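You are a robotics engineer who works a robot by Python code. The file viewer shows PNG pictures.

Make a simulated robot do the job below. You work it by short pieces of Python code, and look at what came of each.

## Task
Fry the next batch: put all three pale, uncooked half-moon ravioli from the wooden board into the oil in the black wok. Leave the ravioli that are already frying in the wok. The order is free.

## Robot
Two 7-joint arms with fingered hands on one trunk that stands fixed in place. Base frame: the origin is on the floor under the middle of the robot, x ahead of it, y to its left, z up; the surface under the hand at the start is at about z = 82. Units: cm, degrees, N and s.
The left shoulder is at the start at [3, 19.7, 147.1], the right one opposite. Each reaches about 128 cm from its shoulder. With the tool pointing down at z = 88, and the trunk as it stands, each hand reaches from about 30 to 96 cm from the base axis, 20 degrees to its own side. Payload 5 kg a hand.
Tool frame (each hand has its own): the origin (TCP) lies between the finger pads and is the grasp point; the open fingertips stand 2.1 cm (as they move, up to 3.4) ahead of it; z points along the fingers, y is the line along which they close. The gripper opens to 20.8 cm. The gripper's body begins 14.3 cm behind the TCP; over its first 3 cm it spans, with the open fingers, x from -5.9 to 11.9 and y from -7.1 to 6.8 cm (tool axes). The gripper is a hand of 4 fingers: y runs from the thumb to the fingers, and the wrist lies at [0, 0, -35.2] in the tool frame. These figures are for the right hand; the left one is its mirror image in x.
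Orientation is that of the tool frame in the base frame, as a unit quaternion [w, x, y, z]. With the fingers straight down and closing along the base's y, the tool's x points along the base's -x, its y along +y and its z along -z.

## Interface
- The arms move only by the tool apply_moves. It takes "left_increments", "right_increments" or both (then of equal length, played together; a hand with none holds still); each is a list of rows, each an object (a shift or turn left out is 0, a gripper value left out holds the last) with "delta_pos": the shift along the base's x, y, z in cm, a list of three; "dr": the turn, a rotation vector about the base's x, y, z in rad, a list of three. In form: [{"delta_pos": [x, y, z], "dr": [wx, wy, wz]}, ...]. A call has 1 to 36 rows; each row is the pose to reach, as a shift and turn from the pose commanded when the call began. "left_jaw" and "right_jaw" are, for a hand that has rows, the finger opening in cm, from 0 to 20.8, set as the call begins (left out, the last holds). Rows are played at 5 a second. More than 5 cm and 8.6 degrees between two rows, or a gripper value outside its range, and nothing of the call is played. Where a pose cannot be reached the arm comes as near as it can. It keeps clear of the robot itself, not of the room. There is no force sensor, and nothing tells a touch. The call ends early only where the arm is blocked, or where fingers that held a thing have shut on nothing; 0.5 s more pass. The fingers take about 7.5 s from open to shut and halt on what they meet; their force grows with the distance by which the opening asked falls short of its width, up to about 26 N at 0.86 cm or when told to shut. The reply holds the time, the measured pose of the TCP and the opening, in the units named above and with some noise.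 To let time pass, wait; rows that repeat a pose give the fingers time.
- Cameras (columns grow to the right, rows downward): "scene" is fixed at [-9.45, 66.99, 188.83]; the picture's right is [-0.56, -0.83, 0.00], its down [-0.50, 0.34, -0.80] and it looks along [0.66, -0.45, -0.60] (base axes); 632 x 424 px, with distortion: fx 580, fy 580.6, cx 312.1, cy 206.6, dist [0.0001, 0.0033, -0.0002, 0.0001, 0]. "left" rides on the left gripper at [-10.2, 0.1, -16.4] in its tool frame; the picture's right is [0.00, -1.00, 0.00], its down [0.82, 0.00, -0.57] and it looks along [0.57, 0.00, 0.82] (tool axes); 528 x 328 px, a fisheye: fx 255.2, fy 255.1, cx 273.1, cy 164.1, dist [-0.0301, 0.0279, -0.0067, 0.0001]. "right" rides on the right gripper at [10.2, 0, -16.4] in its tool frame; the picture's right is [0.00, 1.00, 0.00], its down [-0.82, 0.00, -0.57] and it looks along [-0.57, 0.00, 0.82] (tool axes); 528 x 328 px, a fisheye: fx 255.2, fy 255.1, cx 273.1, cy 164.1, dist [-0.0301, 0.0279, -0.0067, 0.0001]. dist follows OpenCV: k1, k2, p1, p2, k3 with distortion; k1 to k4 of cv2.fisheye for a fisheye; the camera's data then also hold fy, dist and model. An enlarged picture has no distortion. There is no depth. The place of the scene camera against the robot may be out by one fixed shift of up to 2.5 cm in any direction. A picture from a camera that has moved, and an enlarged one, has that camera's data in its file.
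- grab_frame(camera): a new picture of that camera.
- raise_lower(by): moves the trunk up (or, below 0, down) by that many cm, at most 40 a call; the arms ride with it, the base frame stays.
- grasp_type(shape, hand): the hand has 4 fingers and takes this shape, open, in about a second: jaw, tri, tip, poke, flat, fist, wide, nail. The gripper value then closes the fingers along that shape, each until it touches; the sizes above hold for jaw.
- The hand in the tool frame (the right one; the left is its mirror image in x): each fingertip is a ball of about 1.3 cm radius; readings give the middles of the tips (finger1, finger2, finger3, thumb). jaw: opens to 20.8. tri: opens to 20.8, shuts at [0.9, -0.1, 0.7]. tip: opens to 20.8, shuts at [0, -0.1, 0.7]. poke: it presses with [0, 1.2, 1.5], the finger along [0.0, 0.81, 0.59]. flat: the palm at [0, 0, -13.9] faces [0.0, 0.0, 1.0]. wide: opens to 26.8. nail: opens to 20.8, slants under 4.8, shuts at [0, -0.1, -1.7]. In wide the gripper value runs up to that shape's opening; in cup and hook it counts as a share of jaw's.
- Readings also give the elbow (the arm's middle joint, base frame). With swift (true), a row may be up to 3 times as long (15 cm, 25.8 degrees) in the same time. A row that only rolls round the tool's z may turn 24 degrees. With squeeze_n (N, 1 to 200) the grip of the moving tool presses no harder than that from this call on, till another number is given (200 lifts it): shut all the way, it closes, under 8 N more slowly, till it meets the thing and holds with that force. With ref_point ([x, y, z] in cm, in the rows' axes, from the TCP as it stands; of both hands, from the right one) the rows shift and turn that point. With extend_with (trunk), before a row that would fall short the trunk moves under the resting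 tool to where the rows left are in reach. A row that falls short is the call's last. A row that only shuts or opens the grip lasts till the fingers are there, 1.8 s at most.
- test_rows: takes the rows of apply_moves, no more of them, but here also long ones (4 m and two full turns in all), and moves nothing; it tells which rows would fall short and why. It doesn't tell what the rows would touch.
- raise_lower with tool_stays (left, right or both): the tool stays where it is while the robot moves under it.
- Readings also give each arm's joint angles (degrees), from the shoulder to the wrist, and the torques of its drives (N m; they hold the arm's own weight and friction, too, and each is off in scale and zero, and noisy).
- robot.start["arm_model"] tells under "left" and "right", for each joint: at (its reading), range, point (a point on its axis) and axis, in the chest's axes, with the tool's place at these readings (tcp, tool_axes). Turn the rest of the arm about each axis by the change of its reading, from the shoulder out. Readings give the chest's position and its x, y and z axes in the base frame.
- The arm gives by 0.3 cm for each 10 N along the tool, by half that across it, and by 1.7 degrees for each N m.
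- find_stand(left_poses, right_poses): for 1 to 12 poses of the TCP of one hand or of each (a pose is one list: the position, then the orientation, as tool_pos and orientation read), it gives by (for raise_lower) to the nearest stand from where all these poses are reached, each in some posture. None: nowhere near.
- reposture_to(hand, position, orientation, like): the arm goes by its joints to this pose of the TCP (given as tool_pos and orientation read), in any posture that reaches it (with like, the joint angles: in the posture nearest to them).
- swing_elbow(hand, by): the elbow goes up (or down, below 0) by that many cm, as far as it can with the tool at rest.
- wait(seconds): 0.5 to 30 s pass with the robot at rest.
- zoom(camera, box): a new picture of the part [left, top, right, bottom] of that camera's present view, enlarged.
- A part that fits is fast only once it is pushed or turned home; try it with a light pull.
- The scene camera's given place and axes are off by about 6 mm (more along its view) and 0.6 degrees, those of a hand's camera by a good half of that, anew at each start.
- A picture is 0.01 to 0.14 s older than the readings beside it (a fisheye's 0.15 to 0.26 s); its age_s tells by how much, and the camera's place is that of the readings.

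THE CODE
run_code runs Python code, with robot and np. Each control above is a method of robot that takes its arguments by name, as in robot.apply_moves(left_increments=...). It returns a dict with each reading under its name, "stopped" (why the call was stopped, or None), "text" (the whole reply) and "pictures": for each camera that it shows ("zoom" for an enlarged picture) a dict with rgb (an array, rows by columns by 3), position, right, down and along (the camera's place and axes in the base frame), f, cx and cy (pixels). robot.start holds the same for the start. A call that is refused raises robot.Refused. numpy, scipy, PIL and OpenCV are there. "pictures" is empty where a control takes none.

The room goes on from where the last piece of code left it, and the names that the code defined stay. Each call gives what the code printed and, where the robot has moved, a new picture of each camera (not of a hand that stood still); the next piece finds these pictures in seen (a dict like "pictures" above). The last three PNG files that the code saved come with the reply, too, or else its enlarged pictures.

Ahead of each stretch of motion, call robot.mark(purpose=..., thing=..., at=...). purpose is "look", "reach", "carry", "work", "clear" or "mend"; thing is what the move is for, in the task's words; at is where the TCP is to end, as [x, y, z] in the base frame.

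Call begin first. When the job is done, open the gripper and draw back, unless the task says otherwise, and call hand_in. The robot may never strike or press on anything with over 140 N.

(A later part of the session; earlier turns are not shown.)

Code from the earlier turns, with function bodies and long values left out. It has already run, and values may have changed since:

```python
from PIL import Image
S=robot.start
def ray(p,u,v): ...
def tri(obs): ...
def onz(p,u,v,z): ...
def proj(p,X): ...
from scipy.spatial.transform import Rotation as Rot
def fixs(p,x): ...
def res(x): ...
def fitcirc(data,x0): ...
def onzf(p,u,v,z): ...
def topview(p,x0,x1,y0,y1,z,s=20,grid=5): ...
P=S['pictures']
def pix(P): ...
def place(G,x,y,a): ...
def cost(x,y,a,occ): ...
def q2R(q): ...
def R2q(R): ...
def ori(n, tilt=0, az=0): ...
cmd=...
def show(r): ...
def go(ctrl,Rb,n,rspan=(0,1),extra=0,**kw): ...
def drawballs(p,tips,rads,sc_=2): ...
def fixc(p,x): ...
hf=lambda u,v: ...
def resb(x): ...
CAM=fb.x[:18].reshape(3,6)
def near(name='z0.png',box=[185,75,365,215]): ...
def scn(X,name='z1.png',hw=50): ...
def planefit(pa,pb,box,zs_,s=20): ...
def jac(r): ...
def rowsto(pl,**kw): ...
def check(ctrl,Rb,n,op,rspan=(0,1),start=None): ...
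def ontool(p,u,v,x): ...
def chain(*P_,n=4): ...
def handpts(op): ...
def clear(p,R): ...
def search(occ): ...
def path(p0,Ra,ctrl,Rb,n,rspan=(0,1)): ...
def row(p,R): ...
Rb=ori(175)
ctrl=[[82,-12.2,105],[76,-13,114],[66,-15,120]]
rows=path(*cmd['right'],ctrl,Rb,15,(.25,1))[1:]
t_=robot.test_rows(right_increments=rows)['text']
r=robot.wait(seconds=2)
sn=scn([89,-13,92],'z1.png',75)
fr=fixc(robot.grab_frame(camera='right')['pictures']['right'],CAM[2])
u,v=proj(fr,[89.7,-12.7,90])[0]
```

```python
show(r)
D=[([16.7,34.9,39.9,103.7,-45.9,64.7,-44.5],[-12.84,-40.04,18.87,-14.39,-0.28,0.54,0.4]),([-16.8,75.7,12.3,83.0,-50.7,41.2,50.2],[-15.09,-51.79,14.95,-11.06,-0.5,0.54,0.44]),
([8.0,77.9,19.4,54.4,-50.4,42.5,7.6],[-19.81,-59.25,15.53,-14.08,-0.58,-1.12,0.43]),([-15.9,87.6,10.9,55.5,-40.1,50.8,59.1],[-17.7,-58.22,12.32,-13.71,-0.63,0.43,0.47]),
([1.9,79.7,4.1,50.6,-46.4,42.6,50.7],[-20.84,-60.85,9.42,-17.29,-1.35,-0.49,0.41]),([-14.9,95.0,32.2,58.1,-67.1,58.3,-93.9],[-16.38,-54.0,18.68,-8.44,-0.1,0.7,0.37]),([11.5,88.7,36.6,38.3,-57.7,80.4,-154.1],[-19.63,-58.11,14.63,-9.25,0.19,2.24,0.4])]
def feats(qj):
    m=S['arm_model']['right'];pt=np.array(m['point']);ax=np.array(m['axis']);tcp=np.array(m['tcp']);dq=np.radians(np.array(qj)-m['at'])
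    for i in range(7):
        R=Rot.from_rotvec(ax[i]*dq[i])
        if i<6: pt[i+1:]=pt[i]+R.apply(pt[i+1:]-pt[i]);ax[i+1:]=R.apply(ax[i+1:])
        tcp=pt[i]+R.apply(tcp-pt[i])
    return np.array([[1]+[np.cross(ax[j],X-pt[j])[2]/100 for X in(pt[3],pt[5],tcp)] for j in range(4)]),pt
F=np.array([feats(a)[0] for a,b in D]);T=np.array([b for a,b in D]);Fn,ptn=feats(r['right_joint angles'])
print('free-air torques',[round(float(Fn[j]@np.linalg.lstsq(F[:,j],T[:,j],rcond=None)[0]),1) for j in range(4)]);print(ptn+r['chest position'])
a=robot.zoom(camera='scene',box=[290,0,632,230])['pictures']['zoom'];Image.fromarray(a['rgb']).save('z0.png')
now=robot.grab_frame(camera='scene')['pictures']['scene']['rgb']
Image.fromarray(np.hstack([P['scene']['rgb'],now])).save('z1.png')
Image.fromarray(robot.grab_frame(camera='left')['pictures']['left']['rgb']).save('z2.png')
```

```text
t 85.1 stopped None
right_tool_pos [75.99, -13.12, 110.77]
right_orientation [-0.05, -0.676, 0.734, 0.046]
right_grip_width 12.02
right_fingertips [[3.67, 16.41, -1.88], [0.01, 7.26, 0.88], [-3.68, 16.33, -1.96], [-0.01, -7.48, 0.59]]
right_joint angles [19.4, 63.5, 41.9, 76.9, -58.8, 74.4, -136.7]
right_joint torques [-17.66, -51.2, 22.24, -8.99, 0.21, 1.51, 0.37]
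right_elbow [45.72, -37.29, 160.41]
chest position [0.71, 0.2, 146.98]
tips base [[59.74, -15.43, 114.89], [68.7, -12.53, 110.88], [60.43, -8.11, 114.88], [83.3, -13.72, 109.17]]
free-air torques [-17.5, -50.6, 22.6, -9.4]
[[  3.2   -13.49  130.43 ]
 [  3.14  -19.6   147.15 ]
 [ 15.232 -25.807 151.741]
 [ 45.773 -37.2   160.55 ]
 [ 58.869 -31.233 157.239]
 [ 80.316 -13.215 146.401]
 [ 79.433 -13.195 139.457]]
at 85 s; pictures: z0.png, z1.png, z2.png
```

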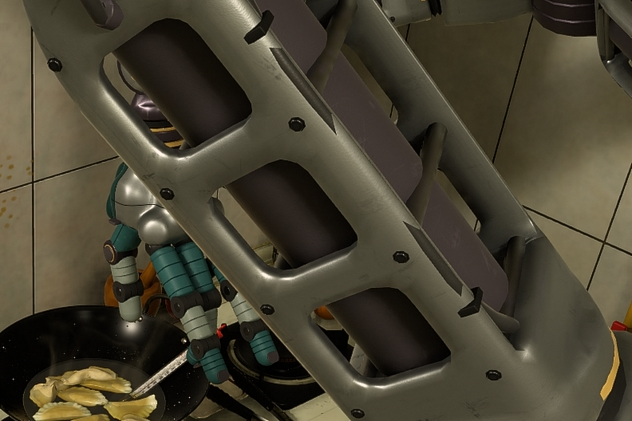

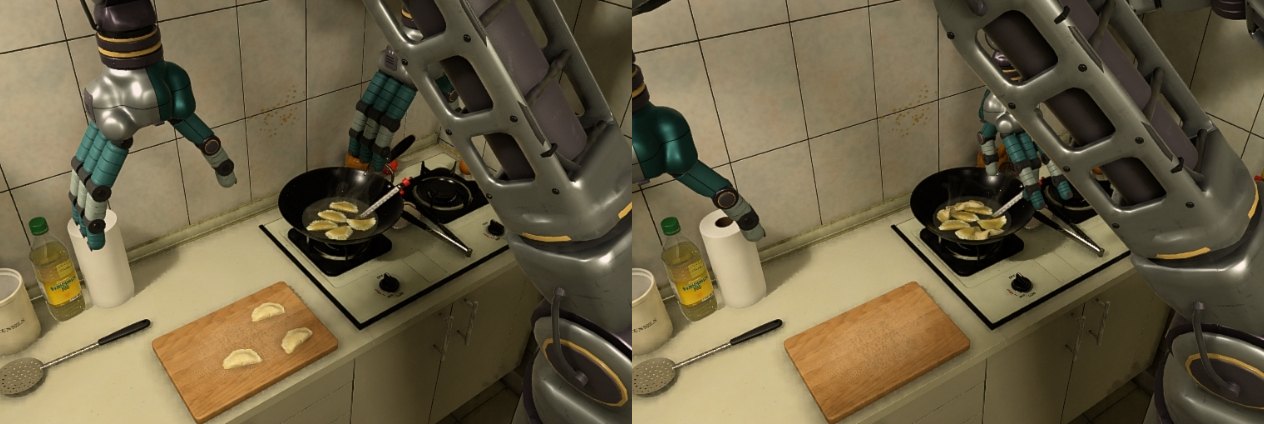

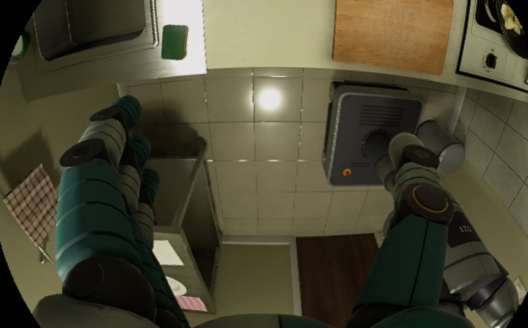

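Request:
hand_in()

```text
Handed in.
```

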